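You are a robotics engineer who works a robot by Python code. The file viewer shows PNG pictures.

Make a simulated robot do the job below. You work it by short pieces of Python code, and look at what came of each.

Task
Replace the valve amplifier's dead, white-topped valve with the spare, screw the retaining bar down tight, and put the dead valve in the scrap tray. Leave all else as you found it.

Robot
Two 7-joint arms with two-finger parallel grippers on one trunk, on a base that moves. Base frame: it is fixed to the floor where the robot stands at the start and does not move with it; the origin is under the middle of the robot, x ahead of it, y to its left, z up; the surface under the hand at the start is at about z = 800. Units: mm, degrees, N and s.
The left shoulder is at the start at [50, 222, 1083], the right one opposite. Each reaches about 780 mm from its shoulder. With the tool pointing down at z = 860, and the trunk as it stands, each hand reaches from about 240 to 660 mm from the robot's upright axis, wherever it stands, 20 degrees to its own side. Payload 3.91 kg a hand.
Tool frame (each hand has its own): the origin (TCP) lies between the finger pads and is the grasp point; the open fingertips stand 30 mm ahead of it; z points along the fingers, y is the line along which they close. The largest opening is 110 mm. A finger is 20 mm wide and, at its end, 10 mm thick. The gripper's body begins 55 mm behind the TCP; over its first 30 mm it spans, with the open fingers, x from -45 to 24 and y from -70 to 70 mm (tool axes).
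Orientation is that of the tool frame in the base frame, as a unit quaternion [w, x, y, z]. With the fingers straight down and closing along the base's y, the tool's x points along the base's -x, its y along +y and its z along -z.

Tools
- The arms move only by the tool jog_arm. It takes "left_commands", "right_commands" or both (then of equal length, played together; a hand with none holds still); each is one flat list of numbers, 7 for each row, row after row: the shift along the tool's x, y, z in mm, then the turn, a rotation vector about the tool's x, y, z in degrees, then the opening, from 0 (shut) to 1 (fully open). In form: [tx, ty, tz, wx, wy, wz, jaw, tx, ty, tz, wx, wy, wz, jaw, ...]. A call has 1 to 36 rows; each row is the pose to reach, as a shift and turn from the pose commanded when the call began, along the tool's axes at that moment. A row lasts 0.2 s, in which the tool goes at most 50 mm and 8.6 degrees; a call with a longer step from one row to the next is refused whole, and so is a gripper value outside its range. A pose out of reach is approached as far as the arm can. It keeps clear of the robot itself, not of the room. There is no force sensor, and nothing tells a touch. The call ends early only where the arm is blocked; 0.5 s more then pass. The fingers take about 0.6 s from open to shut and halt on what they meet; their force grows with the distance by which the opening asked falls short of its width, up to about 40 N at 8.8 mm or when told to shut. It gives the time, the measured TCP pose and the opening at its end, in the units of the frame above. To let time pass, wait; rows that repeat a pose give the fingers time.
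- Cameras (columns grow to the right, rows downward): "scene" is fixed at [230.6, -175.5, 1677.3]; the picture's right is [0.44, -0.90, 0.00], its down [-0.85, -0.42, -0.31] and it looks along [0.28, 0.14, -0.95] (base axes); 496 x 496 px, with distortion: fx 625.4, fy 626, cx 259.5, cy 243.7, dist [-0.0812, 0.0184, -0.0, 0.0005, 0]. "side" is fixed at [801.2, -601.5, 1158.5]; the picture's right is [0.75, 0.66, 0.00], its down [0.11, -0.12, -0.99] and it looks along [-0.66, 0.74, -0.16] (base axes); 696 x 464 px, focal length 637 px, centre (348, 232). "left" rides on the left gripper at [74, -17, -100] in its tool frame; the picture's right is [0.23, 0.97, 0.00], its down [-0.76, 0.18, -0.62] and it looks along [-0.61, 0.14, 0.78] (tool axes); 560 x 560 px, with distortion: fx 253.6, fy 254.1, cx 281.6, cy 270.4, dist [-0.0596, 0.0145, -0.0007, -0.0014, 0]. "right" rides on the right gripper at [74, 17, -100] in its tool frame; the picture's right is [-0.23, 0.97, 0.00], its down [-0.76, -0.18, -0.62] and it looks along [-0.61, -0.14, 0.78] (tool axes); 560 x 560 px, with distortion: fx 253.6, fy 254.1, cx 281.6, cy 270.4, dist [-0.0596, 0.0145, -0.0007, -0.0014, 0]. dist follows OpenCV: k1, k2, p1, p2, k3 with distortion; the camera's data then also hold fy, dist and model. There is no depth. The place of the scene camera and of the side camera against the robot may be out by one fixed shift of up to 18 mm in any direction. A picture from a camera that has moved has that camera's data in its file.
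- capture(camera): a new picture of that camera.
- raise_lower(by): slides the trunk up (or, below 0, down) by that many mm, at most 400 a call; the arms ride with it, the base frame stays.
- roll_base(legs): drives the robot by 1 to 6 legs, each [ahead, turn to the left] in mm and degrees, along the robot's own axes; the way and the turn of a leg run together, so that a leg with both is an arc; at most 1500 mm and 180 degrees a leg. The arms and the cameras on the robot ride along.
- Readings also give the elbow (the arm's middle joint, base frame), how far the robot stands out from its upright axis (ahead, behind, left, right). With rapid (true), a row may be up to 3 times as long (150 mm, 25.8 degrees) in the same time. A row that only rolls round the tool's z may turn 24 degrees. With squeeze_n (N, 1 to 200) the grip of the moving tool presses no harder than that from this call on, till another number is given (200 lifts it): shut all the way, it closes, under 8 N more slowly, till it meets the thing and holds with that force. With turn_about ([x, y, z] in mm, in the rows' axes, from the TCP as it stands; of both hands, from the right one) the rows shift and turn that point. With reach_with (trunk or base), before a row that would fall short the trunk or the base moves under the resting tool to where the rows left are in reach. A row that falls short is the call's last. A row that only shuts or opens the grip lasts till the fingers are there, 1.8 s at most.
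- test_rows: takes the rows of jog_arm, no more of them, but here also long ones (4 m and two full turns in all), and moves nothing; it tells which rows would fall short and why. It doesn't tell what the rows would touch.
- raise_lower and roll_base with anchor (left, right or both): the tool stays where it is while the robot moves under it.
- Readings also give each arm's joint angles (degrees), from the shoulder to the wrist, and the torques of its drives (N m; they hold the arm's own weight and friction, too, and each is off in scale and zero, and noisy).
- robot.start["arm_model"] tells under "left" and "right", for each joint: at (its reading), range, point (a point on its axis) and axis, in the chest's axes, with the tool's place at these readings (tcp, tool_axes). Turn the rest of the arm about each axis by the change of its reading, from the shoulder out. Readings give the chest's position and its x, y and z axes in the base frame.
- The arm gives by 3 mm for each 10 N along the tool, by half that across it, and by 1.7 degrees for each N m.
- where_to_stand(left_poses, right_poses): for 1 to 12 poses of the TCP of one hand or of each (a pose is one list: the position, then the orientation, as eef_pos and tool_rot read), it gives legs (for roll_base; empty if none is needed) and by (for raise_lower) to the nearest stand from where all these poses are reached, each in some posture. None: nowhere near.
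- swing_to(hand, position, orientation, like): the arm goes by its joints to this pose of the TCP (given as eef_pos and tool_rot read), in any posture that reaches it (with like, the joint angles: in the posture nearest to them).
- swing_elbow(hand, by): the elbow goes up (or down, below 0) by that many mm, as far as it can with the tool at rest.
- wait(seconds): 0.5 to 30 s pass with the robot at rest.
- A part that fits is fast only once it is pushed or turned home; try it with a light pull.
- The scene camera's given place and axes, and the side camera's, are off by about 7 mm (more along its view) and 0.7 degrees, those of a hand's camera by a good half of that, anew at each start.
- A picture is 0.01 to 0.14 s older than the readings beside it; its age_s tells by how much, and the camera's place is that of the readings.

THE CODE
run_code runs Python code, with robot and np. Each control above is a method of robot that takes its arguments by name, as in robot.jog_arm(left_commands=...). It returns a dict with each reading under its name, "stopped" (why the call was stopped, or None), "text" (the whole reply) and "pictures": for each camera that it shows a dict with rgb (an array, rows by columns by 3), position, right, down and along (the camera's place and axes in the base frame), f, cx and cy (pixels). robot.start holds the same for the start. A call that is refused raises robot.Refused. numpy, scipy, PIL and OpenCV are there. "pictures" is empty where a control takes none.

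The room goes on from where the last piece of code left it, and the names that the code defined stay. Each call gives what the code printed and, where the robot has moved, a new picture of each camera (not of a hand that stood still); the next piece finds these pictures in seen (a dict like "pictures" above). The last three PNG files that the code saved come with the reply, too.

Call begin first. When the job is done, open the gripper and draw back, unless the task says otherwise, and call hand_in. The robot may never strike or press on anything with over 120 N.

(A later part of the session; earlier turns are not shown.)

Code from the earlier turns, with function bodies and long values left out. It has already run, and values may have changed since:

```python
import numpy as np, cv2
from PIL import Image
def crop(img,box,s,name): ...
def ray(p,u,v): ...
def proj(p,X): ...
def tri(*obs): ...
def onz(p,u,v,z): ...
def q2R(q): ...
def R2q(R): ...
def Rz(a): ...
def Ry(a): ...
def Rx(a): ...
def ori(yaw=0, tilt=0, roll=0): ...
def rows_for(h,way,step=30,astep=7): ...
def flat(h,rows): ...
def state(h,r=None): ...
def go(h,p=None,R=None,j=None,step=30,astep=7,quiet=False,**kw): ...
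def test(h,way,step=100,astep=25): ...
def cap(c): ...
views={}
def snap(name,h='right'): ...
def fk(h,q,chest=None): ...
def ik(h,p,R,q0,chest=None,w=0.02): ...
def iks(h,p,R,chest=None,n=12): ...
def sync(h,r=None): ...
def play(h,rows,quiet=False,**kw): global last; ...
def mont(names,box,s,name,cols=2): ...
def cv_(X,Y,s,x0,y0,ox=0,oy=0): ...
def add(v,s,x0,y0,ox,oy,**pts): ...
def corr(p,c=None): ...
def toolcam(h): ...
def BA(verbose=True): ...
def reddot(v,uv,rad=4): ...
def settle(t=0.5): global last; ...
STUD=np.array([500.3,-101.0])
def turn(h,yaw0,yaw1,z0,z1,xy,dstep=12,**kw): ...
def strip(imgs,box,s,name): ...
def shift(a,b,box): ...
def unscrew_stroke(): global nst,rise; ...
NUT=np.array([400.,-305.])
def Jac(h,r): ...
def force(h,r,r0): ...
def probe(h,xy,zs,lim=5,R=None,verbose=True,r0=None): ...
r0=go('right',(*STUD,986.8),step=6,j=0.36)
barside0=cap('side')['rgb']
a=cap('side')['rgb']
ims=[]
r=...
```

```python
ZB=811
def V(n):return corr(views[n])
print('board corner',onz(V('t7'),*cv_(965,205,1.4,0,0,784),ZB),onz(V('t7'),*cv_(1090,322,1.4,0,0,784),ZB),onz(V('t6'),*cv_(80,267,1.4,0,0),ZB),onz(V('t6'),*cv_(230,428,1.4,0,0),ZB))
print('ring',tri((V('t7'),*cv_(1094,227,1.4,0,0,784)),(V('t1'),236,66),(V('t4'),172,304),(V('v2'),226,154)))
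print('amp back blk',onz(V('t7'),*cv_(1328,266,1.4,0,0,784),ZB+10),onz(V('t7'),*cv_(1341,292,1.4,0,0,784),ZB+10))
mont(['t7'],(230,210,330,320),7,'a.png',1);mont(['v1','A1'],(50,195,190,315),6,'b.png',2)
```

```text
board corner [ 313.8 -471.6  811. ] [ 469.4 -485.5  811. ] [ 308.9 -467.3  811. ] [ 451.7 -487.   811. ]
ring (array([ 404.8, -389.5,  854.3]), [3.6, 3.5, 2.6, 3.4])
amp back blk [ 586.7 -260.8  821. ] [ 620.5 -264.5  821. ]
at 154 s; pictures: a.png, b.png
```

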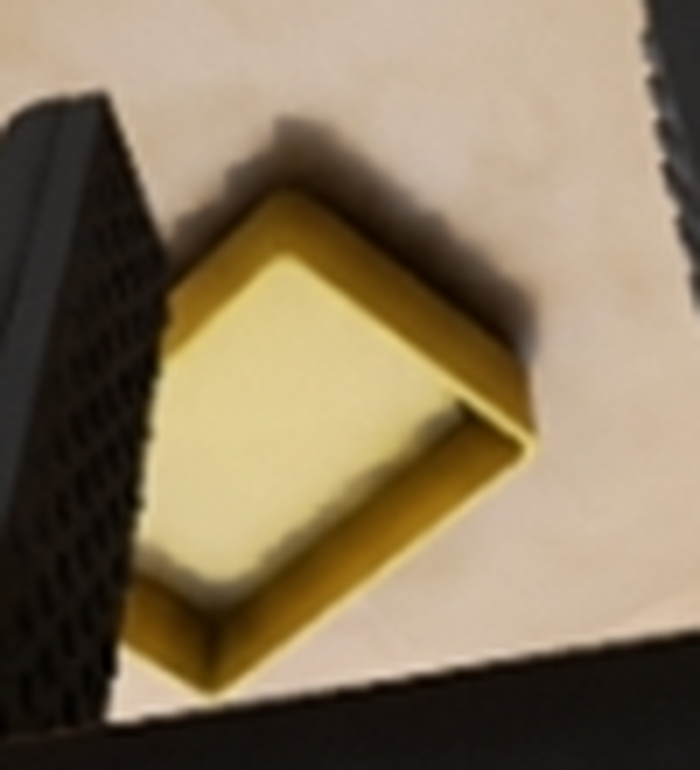

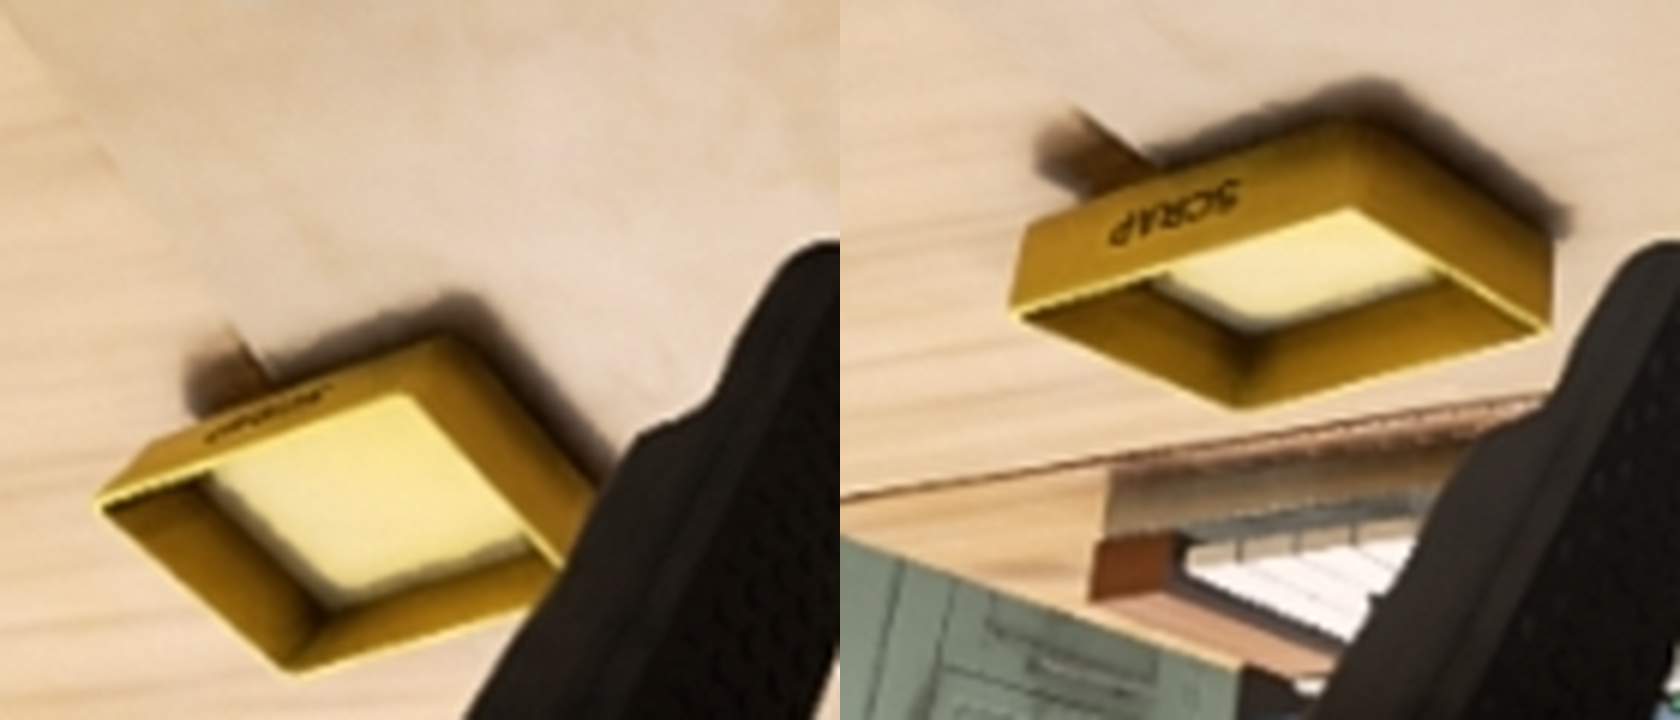

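```python
T7=lambda X,Y:(V('t7'),*cv_(X,Y,7,230,210));V1=lambda X,Y:(V('v1'),*cv_(X,Y,6,50,195));AA=lambda X,Y:(V('A1'),*cv_(X,Y,6,50,195,840))
TR={'FL':tri(T7(288,253),V1(408,393),AA(1345,207)),'FR':tri(V1(95,505),AA(1008,318)),'BR':tri(T7(210,698),V1(290,677),AA(1240,412)),'BL':tri(T7(538,445),AA(1555,328))}
for k in TR:print(k,TR[k])
print('FLb',tri(T7(288,188),V1(445,333),AA(1355,118)))
```

```text
FL (array([ 532. , -432.6,  840.7]), [0.6, 0.8, 0.8])
FR (array([ 538.8, -543.7,  844.8]), [0.6, 0.6])
BR (array([ 616.1, -542.7,  841.7]), [1.0, 0.6, 0.9])
BL (array([ 610.5, -427.5,  839.6]), [0.9, 0.9])
FLb (array([ 530.4, -432.7,  815.5]), [1.1, 1.2, 0.2])
at 154 s; pictures: none, as the robot has not moved
```

```python
BAR=np.array([482.,-378.]);BY=-96.3
go('right',(*STUD,1045),step=15,quiet=True)
go('right',(*BAR,1045),step=20,quiet=True)
go('right',(*BAR,900),step=20,quiet=True);snap('b5')
go('right',(*BAR,856),step=12)
snap('b6')
```

```text
right t=161.8 pos [ 482.3 -377.6  854.7] err [ 0.3  0.4 -1.3] rerr [0.1 0.2 0.1] open 19.7 j [83.4, 57.3, -104.1, 79.4, -89.8, 70.3, -61.4] tq [12.69, 0.65, 6.0, -0.37, 0.03, -0.12, -0.07] stop None
at 162 s; pictures: scene, right, side
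```

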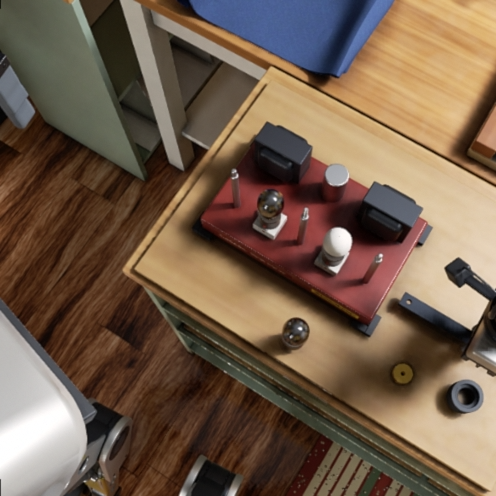

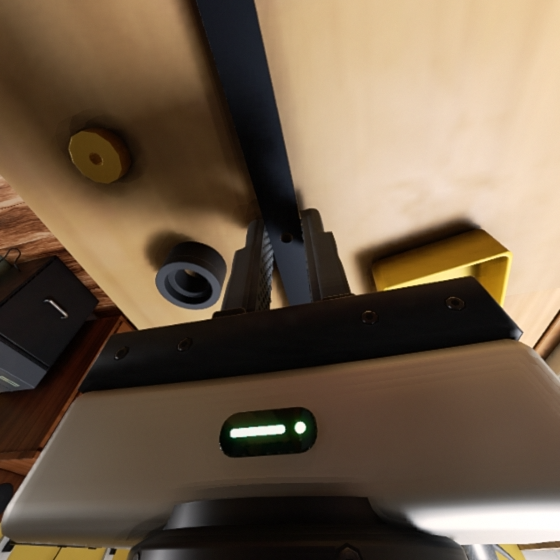

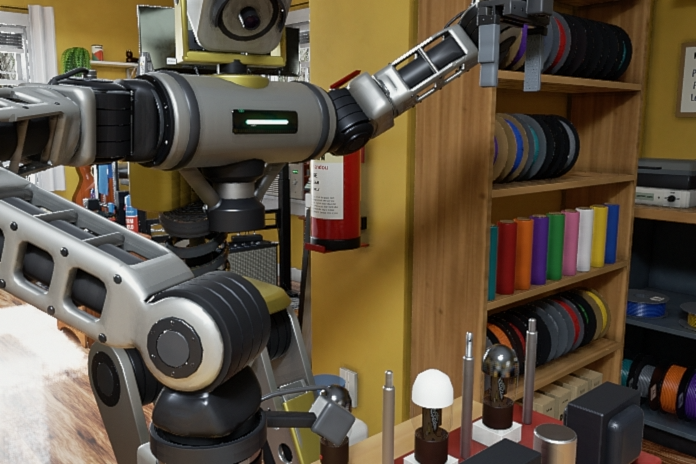

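```python
zt,F=probe('right',BAR,[849,847,845.5,844.5,843.5,842.5,841.5,840.5,839.5],lim=4.5)
assert zt is not None
ZBAR=zt+1.0
go('right',(*BAR,ZBAR),quiet=True);snap('b7')
go('right',j=0.36,quiet=True);snap('b8')
go('right',(*BAR,900),step=15,quiet=True)
go('right',(*BAR,1040),quiet=True)
DV=np.array([495.0,-150.7])
go('right',(*DV,1040),ori(-96.3),j=0.5,quiet=True);go('right',(*DV,1020),step=10,quiet=True);snap('d0')
go('right',None,ori(-186.3),astep=15,quiet=True);snap('d1')
go('right',None,ori(-96.3),astep=15,quiet=True)
go('right',None,ori(-6.3),astep=15);snap('d2')
mont(['b7','b8'],(180,0,380,320),3,'a.png',2);mont(['d0','d1','d2'],(230,140,340,260),5,'b.png',3)
```

```text
849 [ 482.6 -378.4  848.1] [-0. -0. -0.] 19.7
847 [ 482.6 -378.5  847.3] [-0.1 -0.1  0.1] 19.7
845.5 [ 482.3 -376.7  845. ] [ 0.3  0.2 -0.3] 19.7
844.5 [ 481.8 -377.9  844.8] [-0.1 -0.2  0.2] 19.7
843.5 [ 481.9 -378.1  844.3] [-0.1 -0.2  0.5] 19.7
842.5 [ 483.1 -378.5  840.9] [-0.3 -0.   1. ] 19.7
841.5 [ 483.5 -377.9  842.4] [ 0.9 -1.2  0.1] 19.7
840.5 [ 483.5 -377.8  842.4] [-1.5 -0.6  6. ] 19.7
right t=177.7 pos [ 493.2 -150.2 1020. ] err [-1.8  0.5  0. ] rerr [ 0.2 -0.1  0.2] open 55.0 j [96.0, 33.8, -91.3, 87.5, -85.1, 92.1, -120.2] tq [14.44, -0.67, 6.33, -0.56, 0.02, 0.05, -0.04] stop None
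at 178 s; pictures: scene, right, side, a.png, b.png
```

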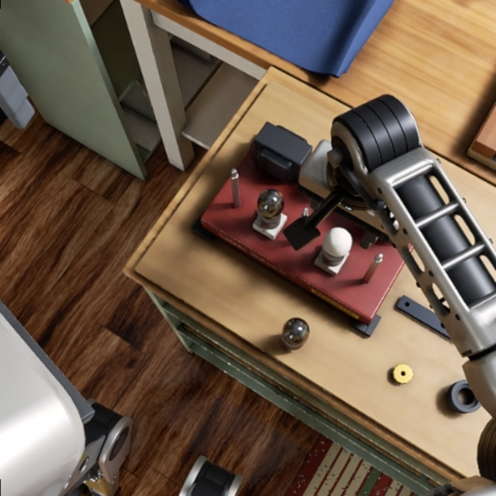

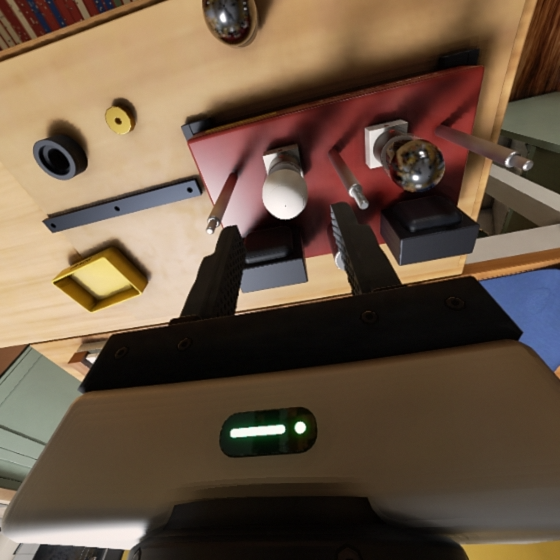

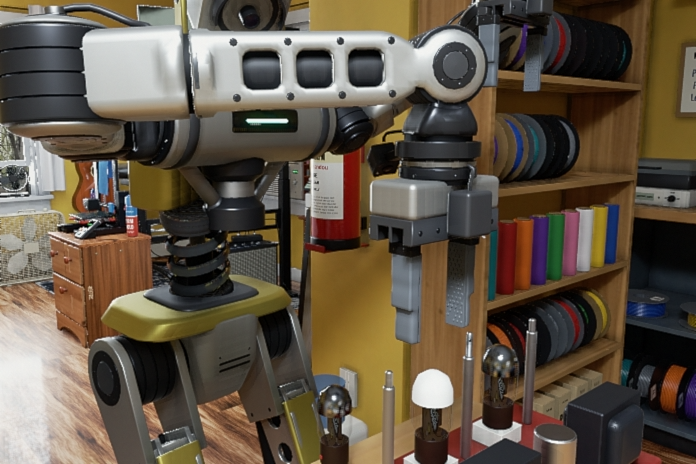

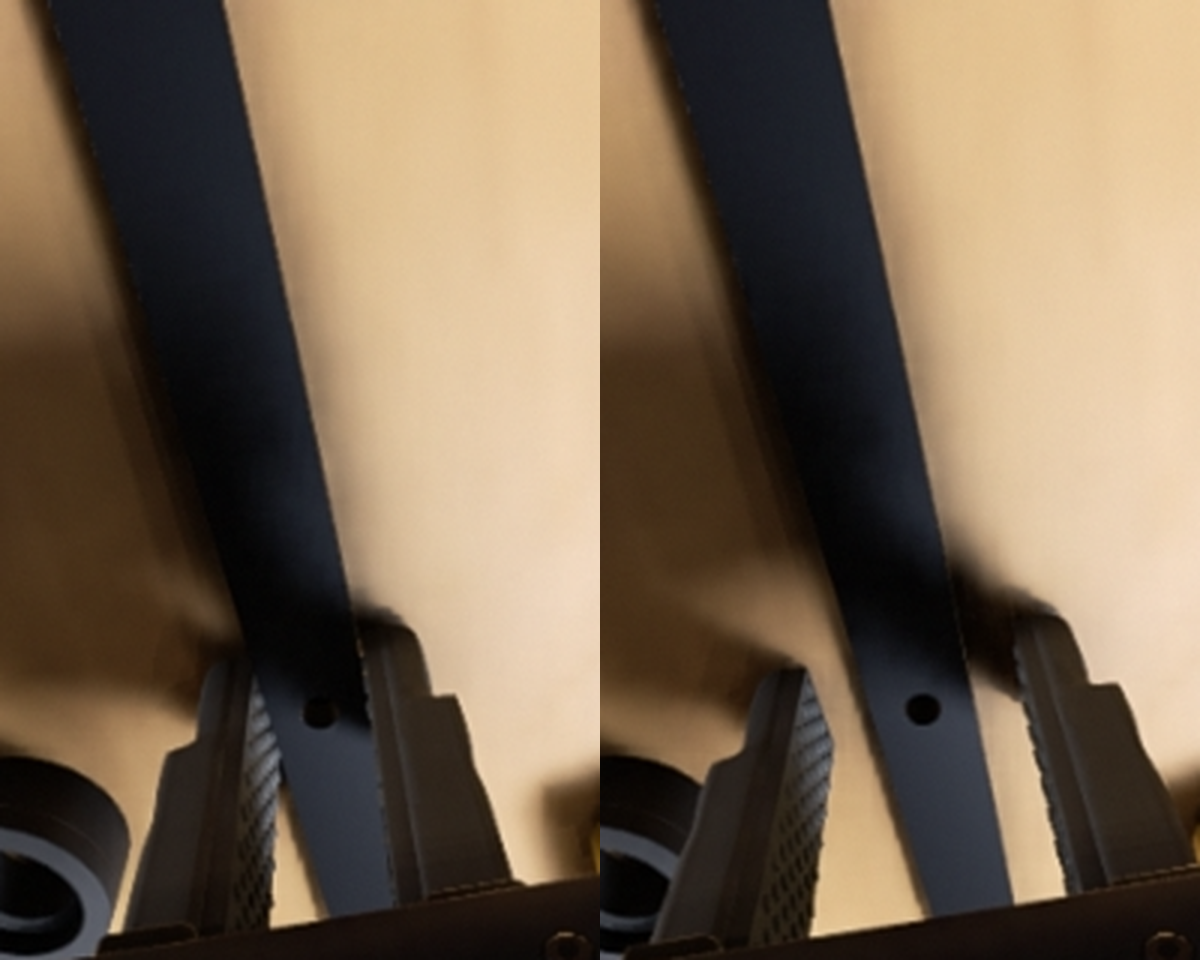

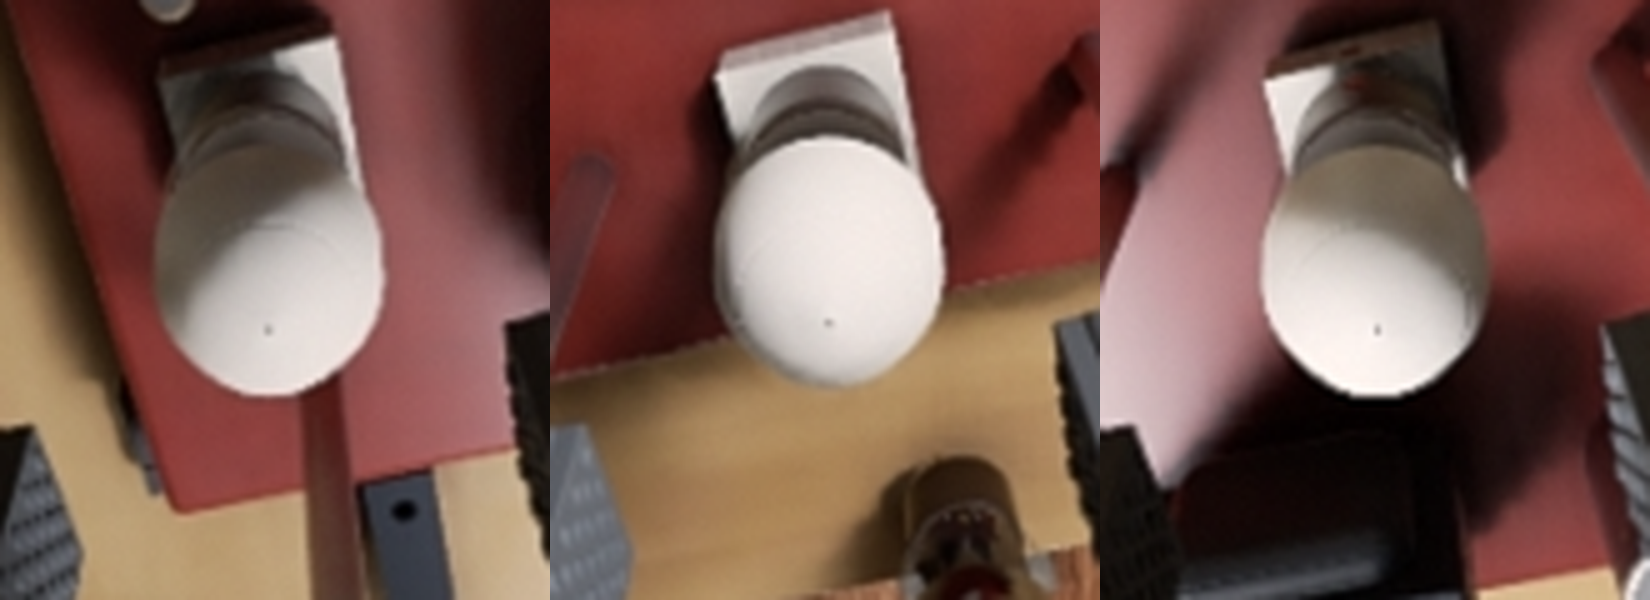

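```python
f=lambda n,X,Y,o:(V(n),*cv_(X,Y,5,230,140,o))
print('apex',tri(f('d0',268,329,0),f('d1',828,322,550),f('d2',1377,330,1100)))
kc={'FL':tri(f('d0',160,78,0),f('d2',1442,42,1100)),'BL':tri(f('d0',336,37,0),f('d1',714,74,550)),}
print(kc)
for n,X,Y,o in[('d0',160,78,0),('d0',336,37,0),('d1',714,74,550),('d1',893,27,550),('d2',1264,81,1100),('d2',1442,42,1100)]:print(n,onz(*f(n,X,Y,o),872))
for n,X,Y,o in[('d0',268,329,0),('d1',828,322,550),('d2',1377,330,1100)]:print(n,onz(*f(n,X,Y,o),954),views[n]['tp'])
```

```text
apex (array([ 495.3, -151. ,  954.4]), [0.7, 0.2, 0.8])
{'FL': (array([ 480.9, -131.9,  872. ]), [0.7, 0.7]), 'BL': (array([ 514.2, -135.5,  870.7]), [0.0, 0.0])}
d0 [ 480.6 -131.2  872. ]
d0 [ 514.2 -135.2  872. ]
d1 [ 514.5 -135.7  872. ]
d1 [ 511.2 -170.2  872. ]
d2 [ 476.7 -166.5  872. ]
d2 [ 481.2 -132.6  872. ]
d0 [ 494.9 -150.5  954. ] [ 495.  -151.5 1019.4]
d1 [ 495.2 -150.8  954. ] [ 494.6 -150.6 1019.5]
d2 [ 495.8 -151.8  954. ] [ 493.2 -150.2 1020. ]
at 178 s; pictures: none, as the robot has not moved
```

```python
DV=np.array([495.4,-151.0]);ZV=935.
go('right',(*DV,1000),j=0.43,step=10,quiet=True)
r0=go('right',(*DV,965),step=8,quiet=True);a=cap('side')['rgb']
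r=go('right',(*DV,950),step=6,quiet=True);print(force('right',r,r0).round(1))
r=go('right',(*DV,ZV),step=6);print(force('right',r,r0).round(1));r0=r
snap('d3');b=cap('side')['rgb']
strip([a,b],(370,280,500,464),5,'a.png');mont(['d3'],(200,140,380,320),5,'b.png',1)
```

```text
[0.1 0.2 0.3]
right t=182.1 pos [ 495.5 -150.9  935.5] err [0.1 0.1 0.5] rerr [ 0.1 -0.1  0.1] open 47.7 j [87.5, 33.4, -95.7, 86.8, -91.7, 82.6, -120.2] tq [14.48, -0.62, 5.93, -0.06, -0.01, -0.09, -0.09] stop None
[ 0.2 -0.1  0.4]
at 182 s; pictures: scene, right, side, a.png, b.png
```

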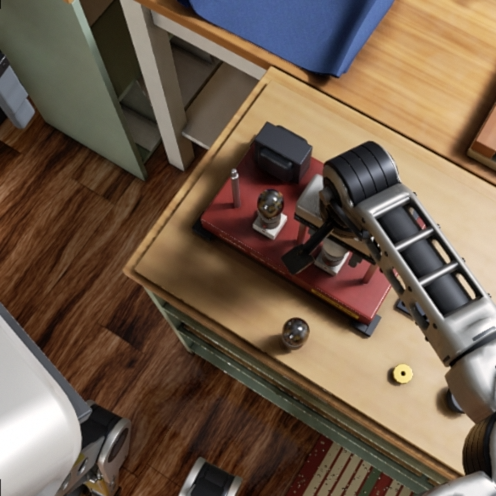

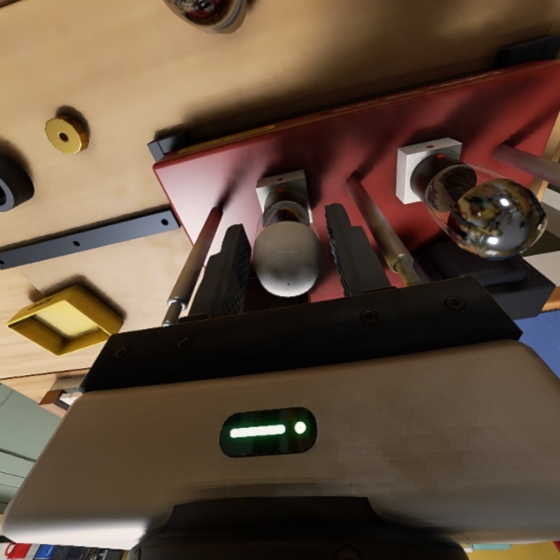

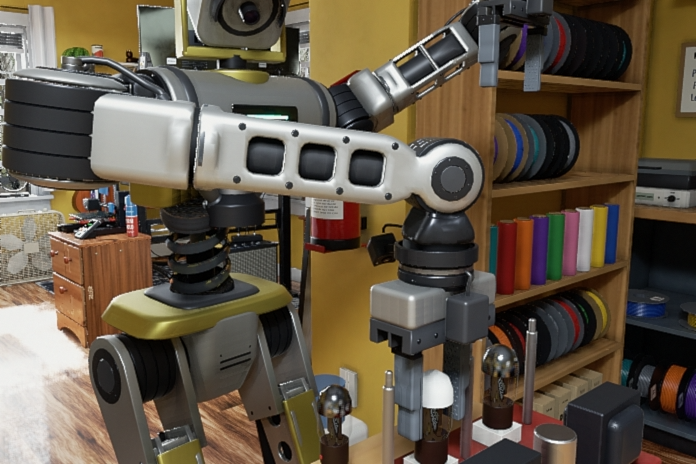

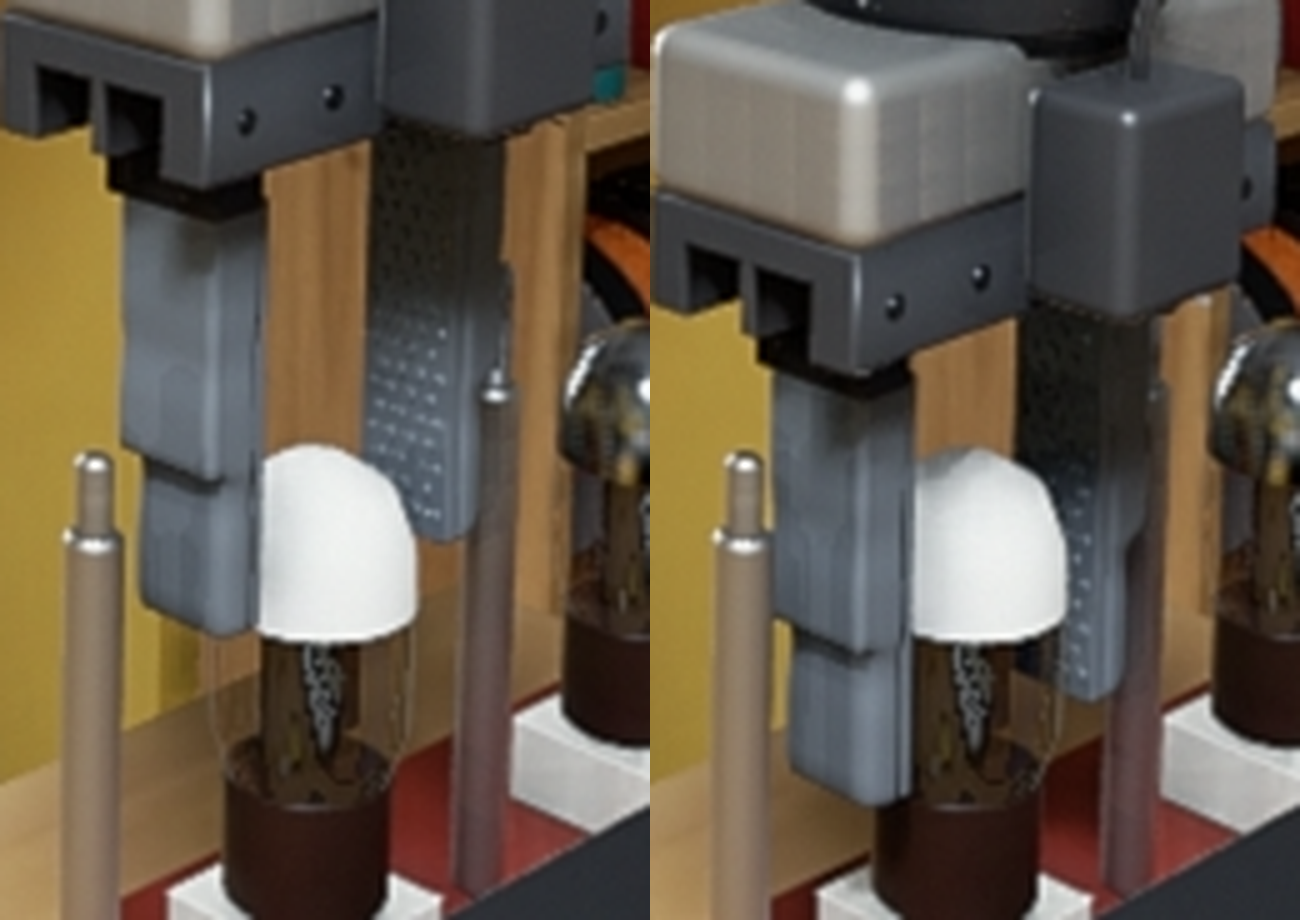

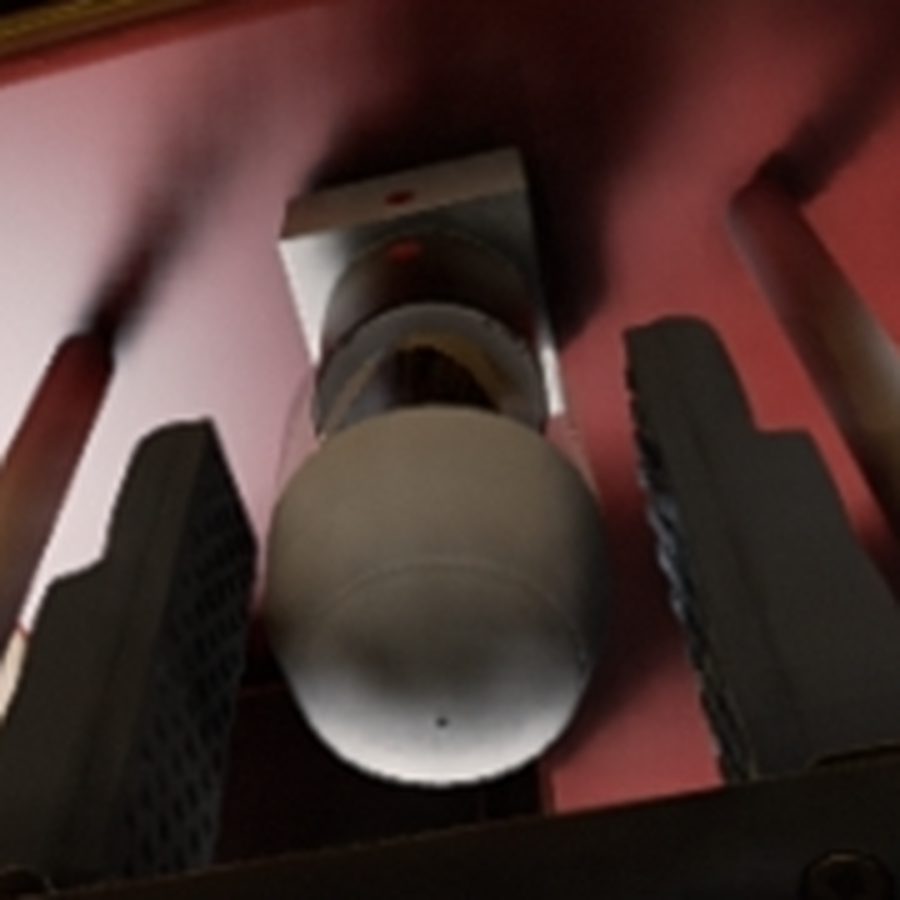

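```python
r=go('right',j=0.0,squeeze_n=15);print(force('right',r,r0).round(1));snap('d4');ims=[cap('side')['rgb']]
for z in[936.5,938,939.5,941]:
    r=go('right',(*DV,z),quiet=True);F=force('right',r,r0);print(z,r['right_eef_pos'],F.round(1),r['right_opening'])
snap('d5');ims.append(cap('side')['rgb'])
strip(ims,(385,350,485,464),7,'a.png');mont(['d4','d5'],(230,150,350,310),6,'b.png',2)
```

```text
right t=183.6 pos [ 495.7 -150.6  935.3] err [0.3 0.4 0.3] rerr [ 0.1 -0.1  0.1] open 35.4 j [87.4, 33.4, -95.8, 86.7, -91.7, 82.6, -120.3] tq [14.86, -0.13, 6.24, 0.0, 0.03, 0.03, -0.05] stop None
[ 0.5  0.5 -1.3]
936.5 [495.8, -150.6, 935.3] [ 0.9  1.  -6.4] 35.4
938 [495.9, -150.7, 935.3] [ 0.3  1.2 -9.2] 35.4
939.5 [495.9, -150.4, 935.4] [  0.2   2.  -12.5] 35.4
941 [495.0, -151.0, 935.7] [ -1.    1.3 -11.3] 35.4
at 186 s; pictures: scene, right, side, a.png, b.png
```

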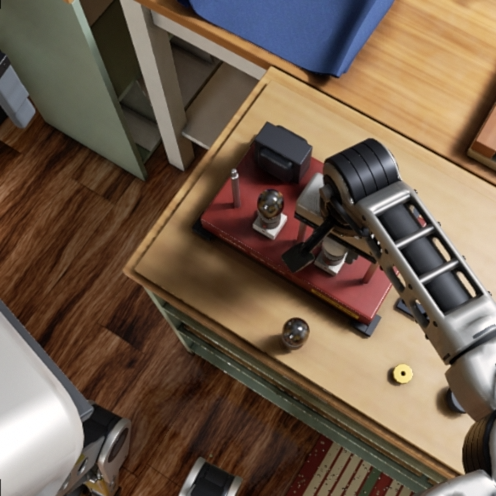

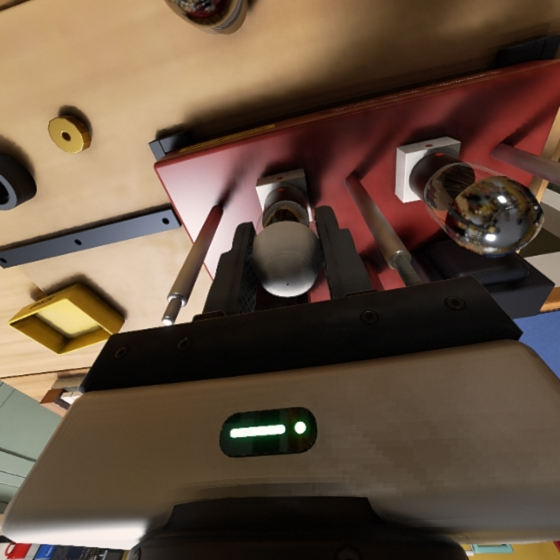

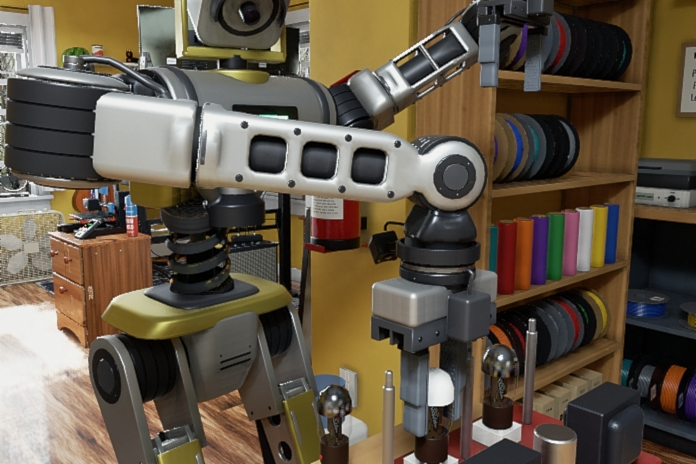

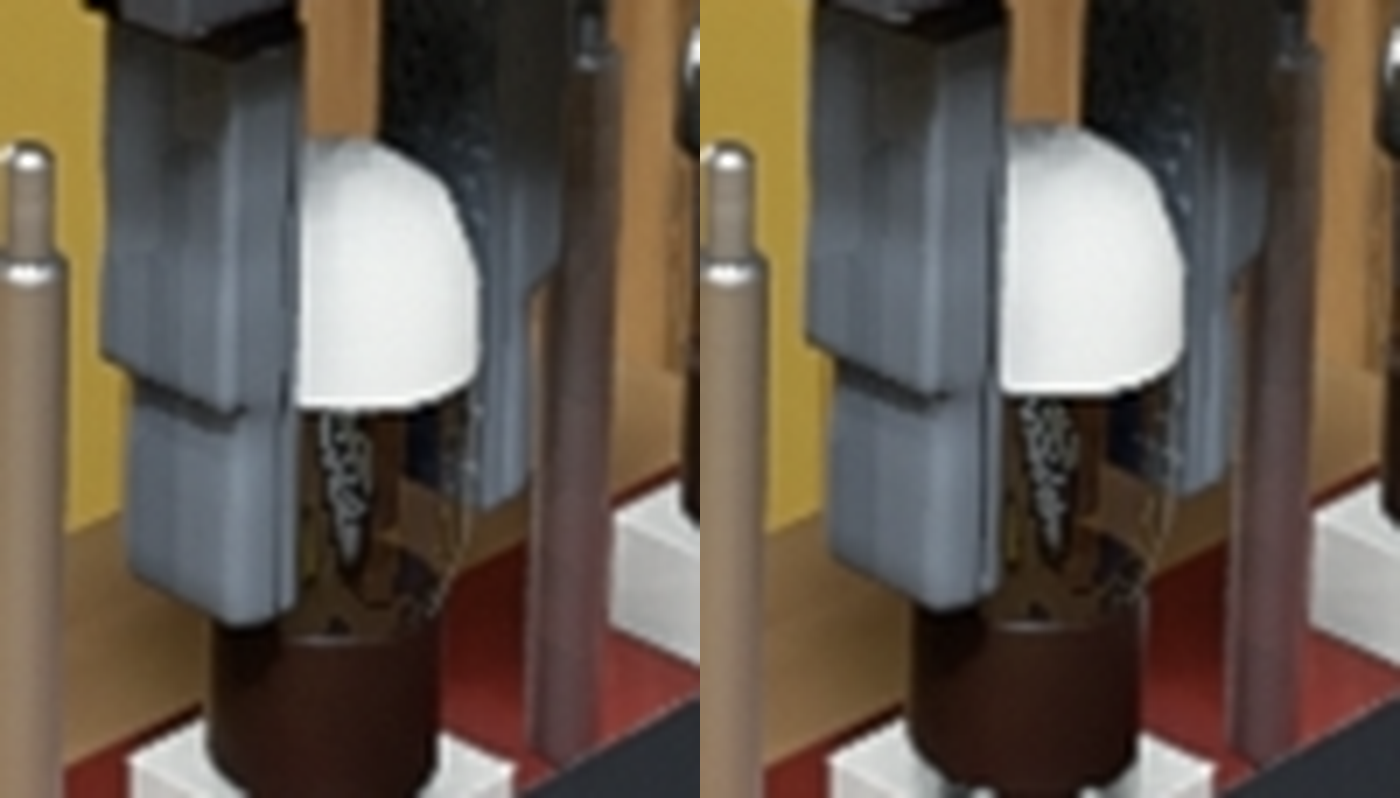

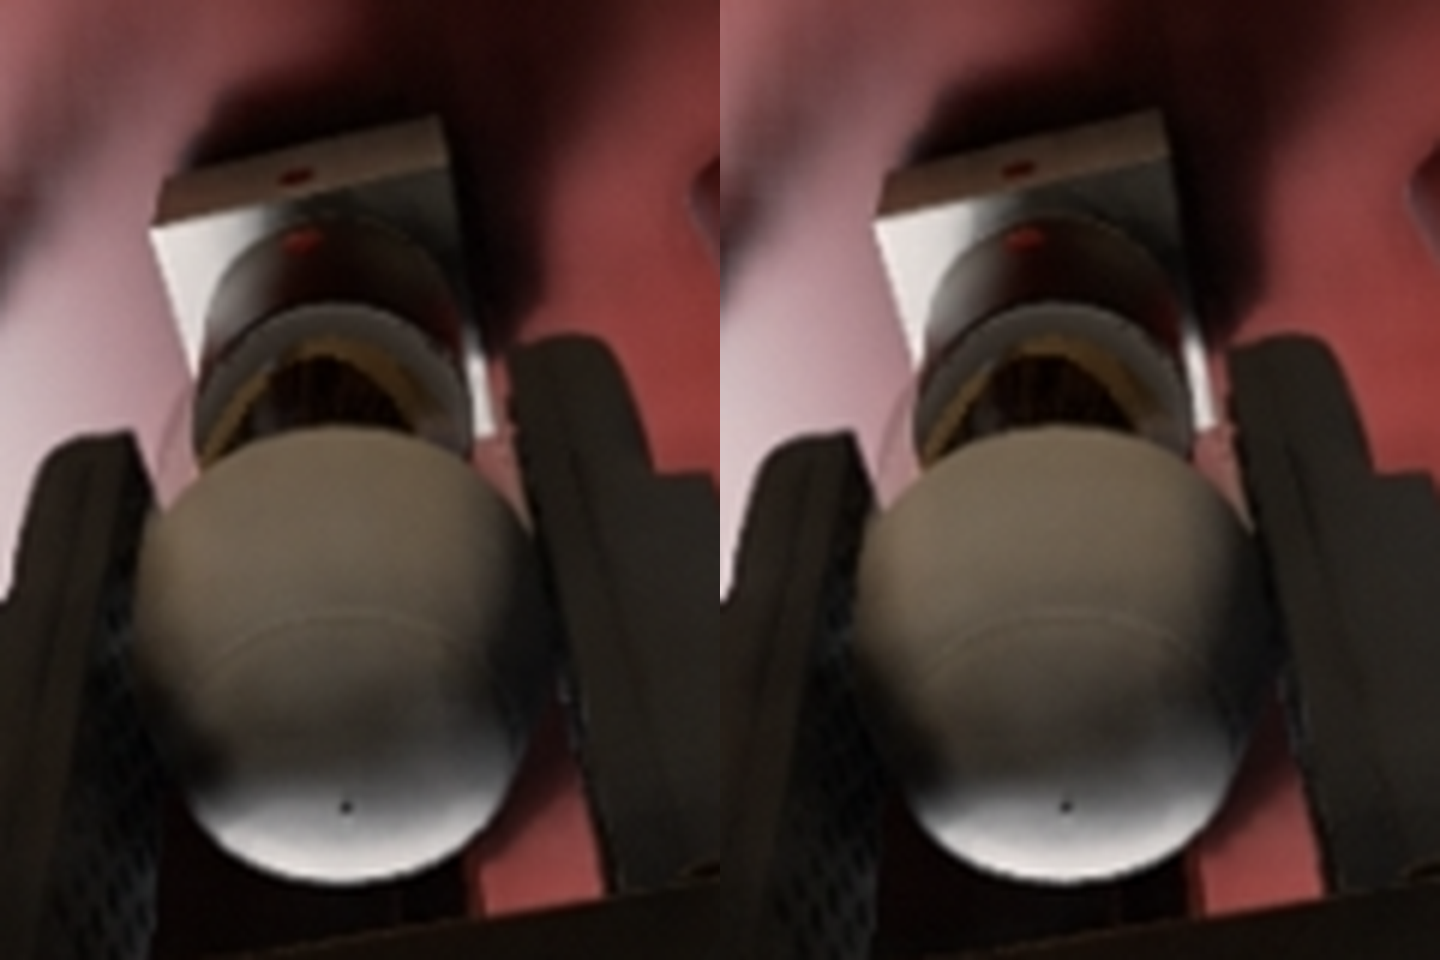

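```python
ims=[];dref={}
for z in[943,945,947,949,951,953,956,960]:
    r=go('right',(*DV,z),quiet=True);F=force('right',r,r0);print(z,r['right_eef_pos'],F.round(1),r['right_opening'])
    if z in(951,956,960):snap(f'd{z}');ims.append(cap('side')['rgb']);dref[z]=ims[-1]
    if F[2]<-25:break
strip(ims,(395,370,470,464),7,'a.png');mont(['d951','d956','d960'],(240,140,330,310),5,'b.png',3)
```

```text
943 [495.8, -151.4, 942.3] [-1.7  2.1 -4.6] 35.4
945 [494.7, -151.9, 944.7] [ 1.6  2.4 -2.9] 35.4
947 [495.4, -152.5, 946.8] [ 0.7  0.7 -2.4] 35.4
949 [495.3, -151.9, 948.2] [ 1.   0.7 -2.8] 35.4
951 [495.7, -150.7, 949.9] [ 1.   0.8 -2.8] 35.4
953 [495.2, -150.4, 951.8] [ 0.8  0.5 -2.6] 35.4
956 [495.8, -151.1, 955.6] [ 0.9  0.6 -2.7] 35.4
960 [495.2, -150.9, 959.7] [ 1.   0.4 -2.6] 35.4
at 191 s; pictures: scene, right, side, a.png, b.png
```

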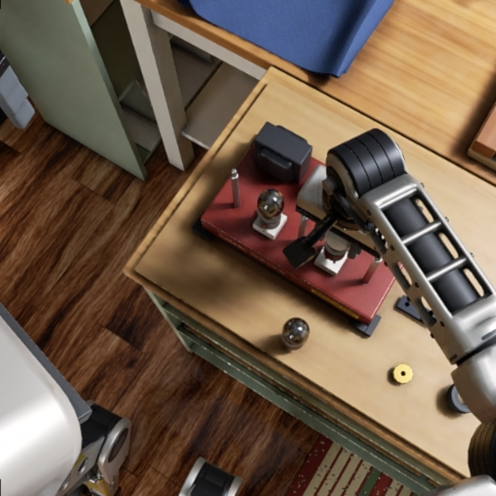

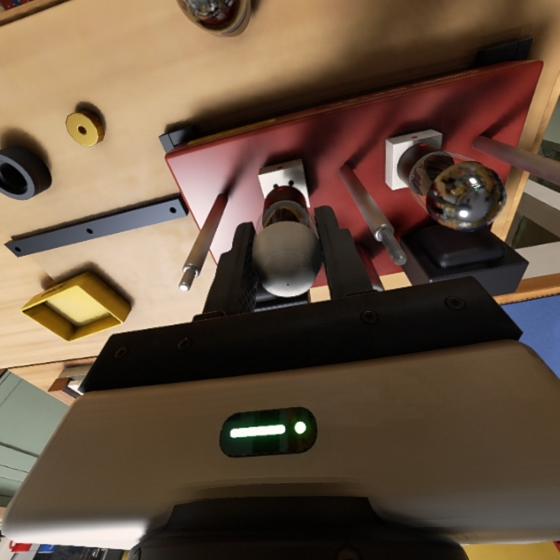

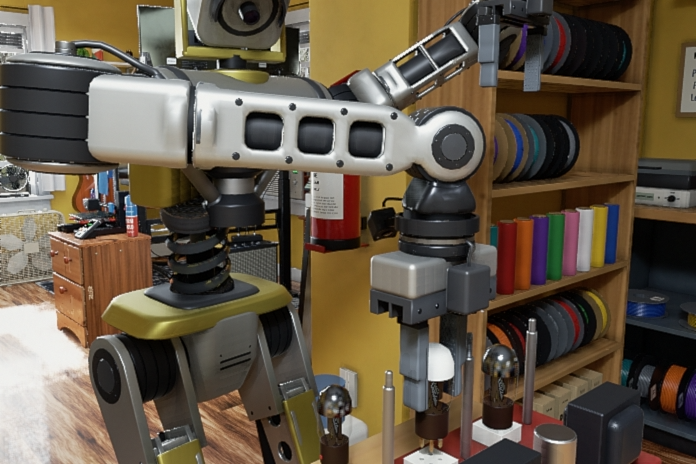

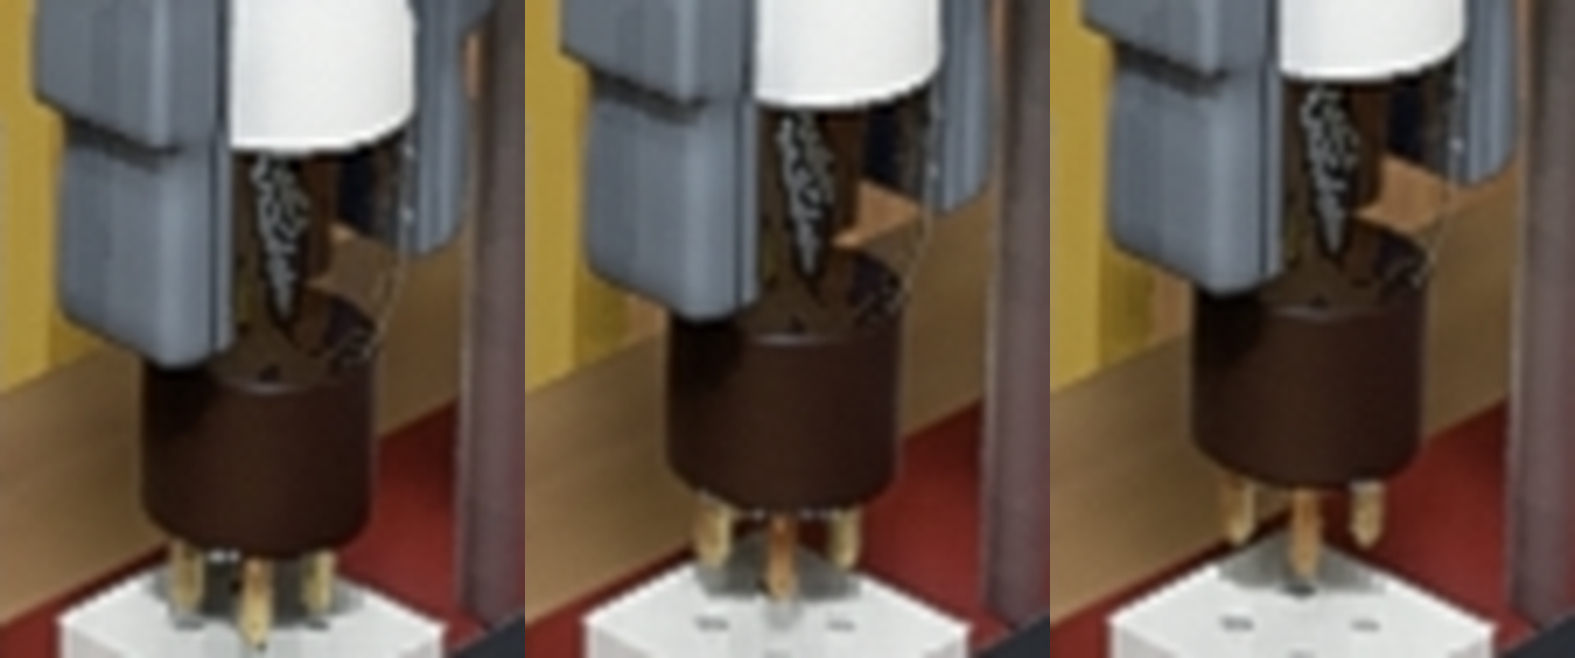

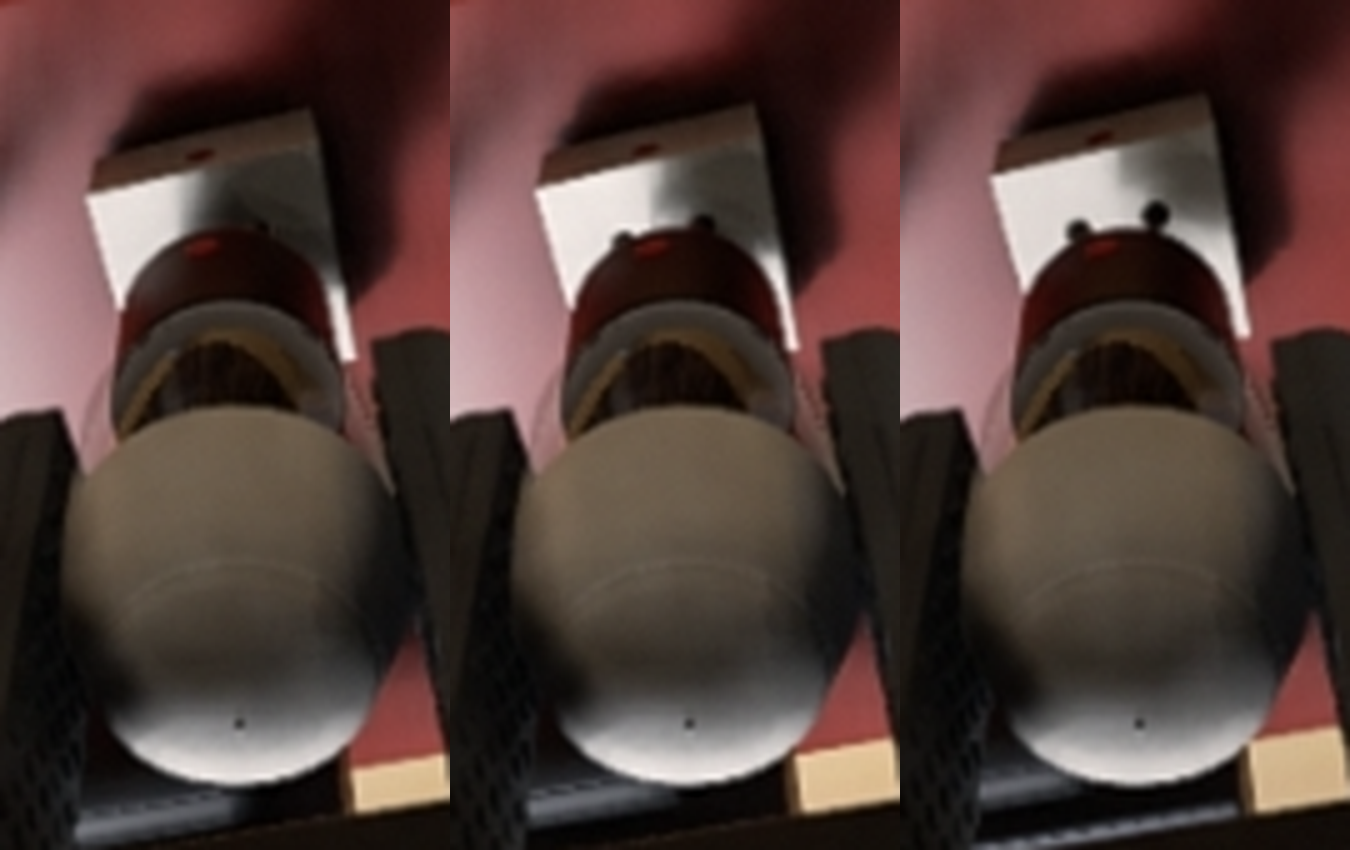

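```python
go('right',(*DV,1000),step=10,quiet=True);dref[1000]=cap('side')['rgb'];snap('d1000')
r=go('right',(*DV,1070),step=20);snap('d1070')
def cropat(n,X,half,s):
    u,v=proj(V(n),X)[0];u0,v0=int(u)-half,int(v)-half
    im=Image.fromarray(views[n]['rgb']).crop((u0,v0,u0+2*half,v0+2*half)).resize((2*half*s,2*half*s),Image.LANCZOS)
    return np.array(im),(u0,v0)
def overlay(names,X,curves,half,s,fn,cols=3):
    ims=[]
    for n in names:
        im,(u0,v0)=cropat(n,X,half,s);im=im.copy()
        for c in curves:
            for u,v in proj(V(n),c):cv2.circle(im,(int(round((u-u0+.5)*s-.5)),int(round((v-v0+.5)*s-.5))),1,(0,255,0),-1)
        ims.append(im)
    while len(ims)%cols: ims.append(ims[0]*0)
    Image.fromarray(np.vstack([np.hstack(ims[i:i+cols]) for i in range(0,len(ims),cols)])).save(fn)
def circ(c,r,n=24):
    a=np.linspace(0,2*np.pi,n,endpoint=False);return np.stack([c[0]+r*np.cos(a),c[1]+r*np.sin(a),np.full(n,c[2])],1)
RC=(403,-388,841)
overlay(['t1','t4','b6','t3','d2','A1'],RC,[circ(RC,23),circ((RC[0],RC[1],811),23)],60,4,'a.png')
```

```text
right t=193.5 pos [ 496.4 -150.6 1071.4] err [1.  0.4 1.4] rerr [ 0.1 -0.1  0.1] open 35.4 j [99.7, 33.0, -88.4, 85.2, -82.3, 97.3, -121.1] tq [15.66, -0.77, 6.34, -0.96, 0.08, 0.09, -0.08] stop None
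at 193 s; pictures: scene, right, side, a.png
```

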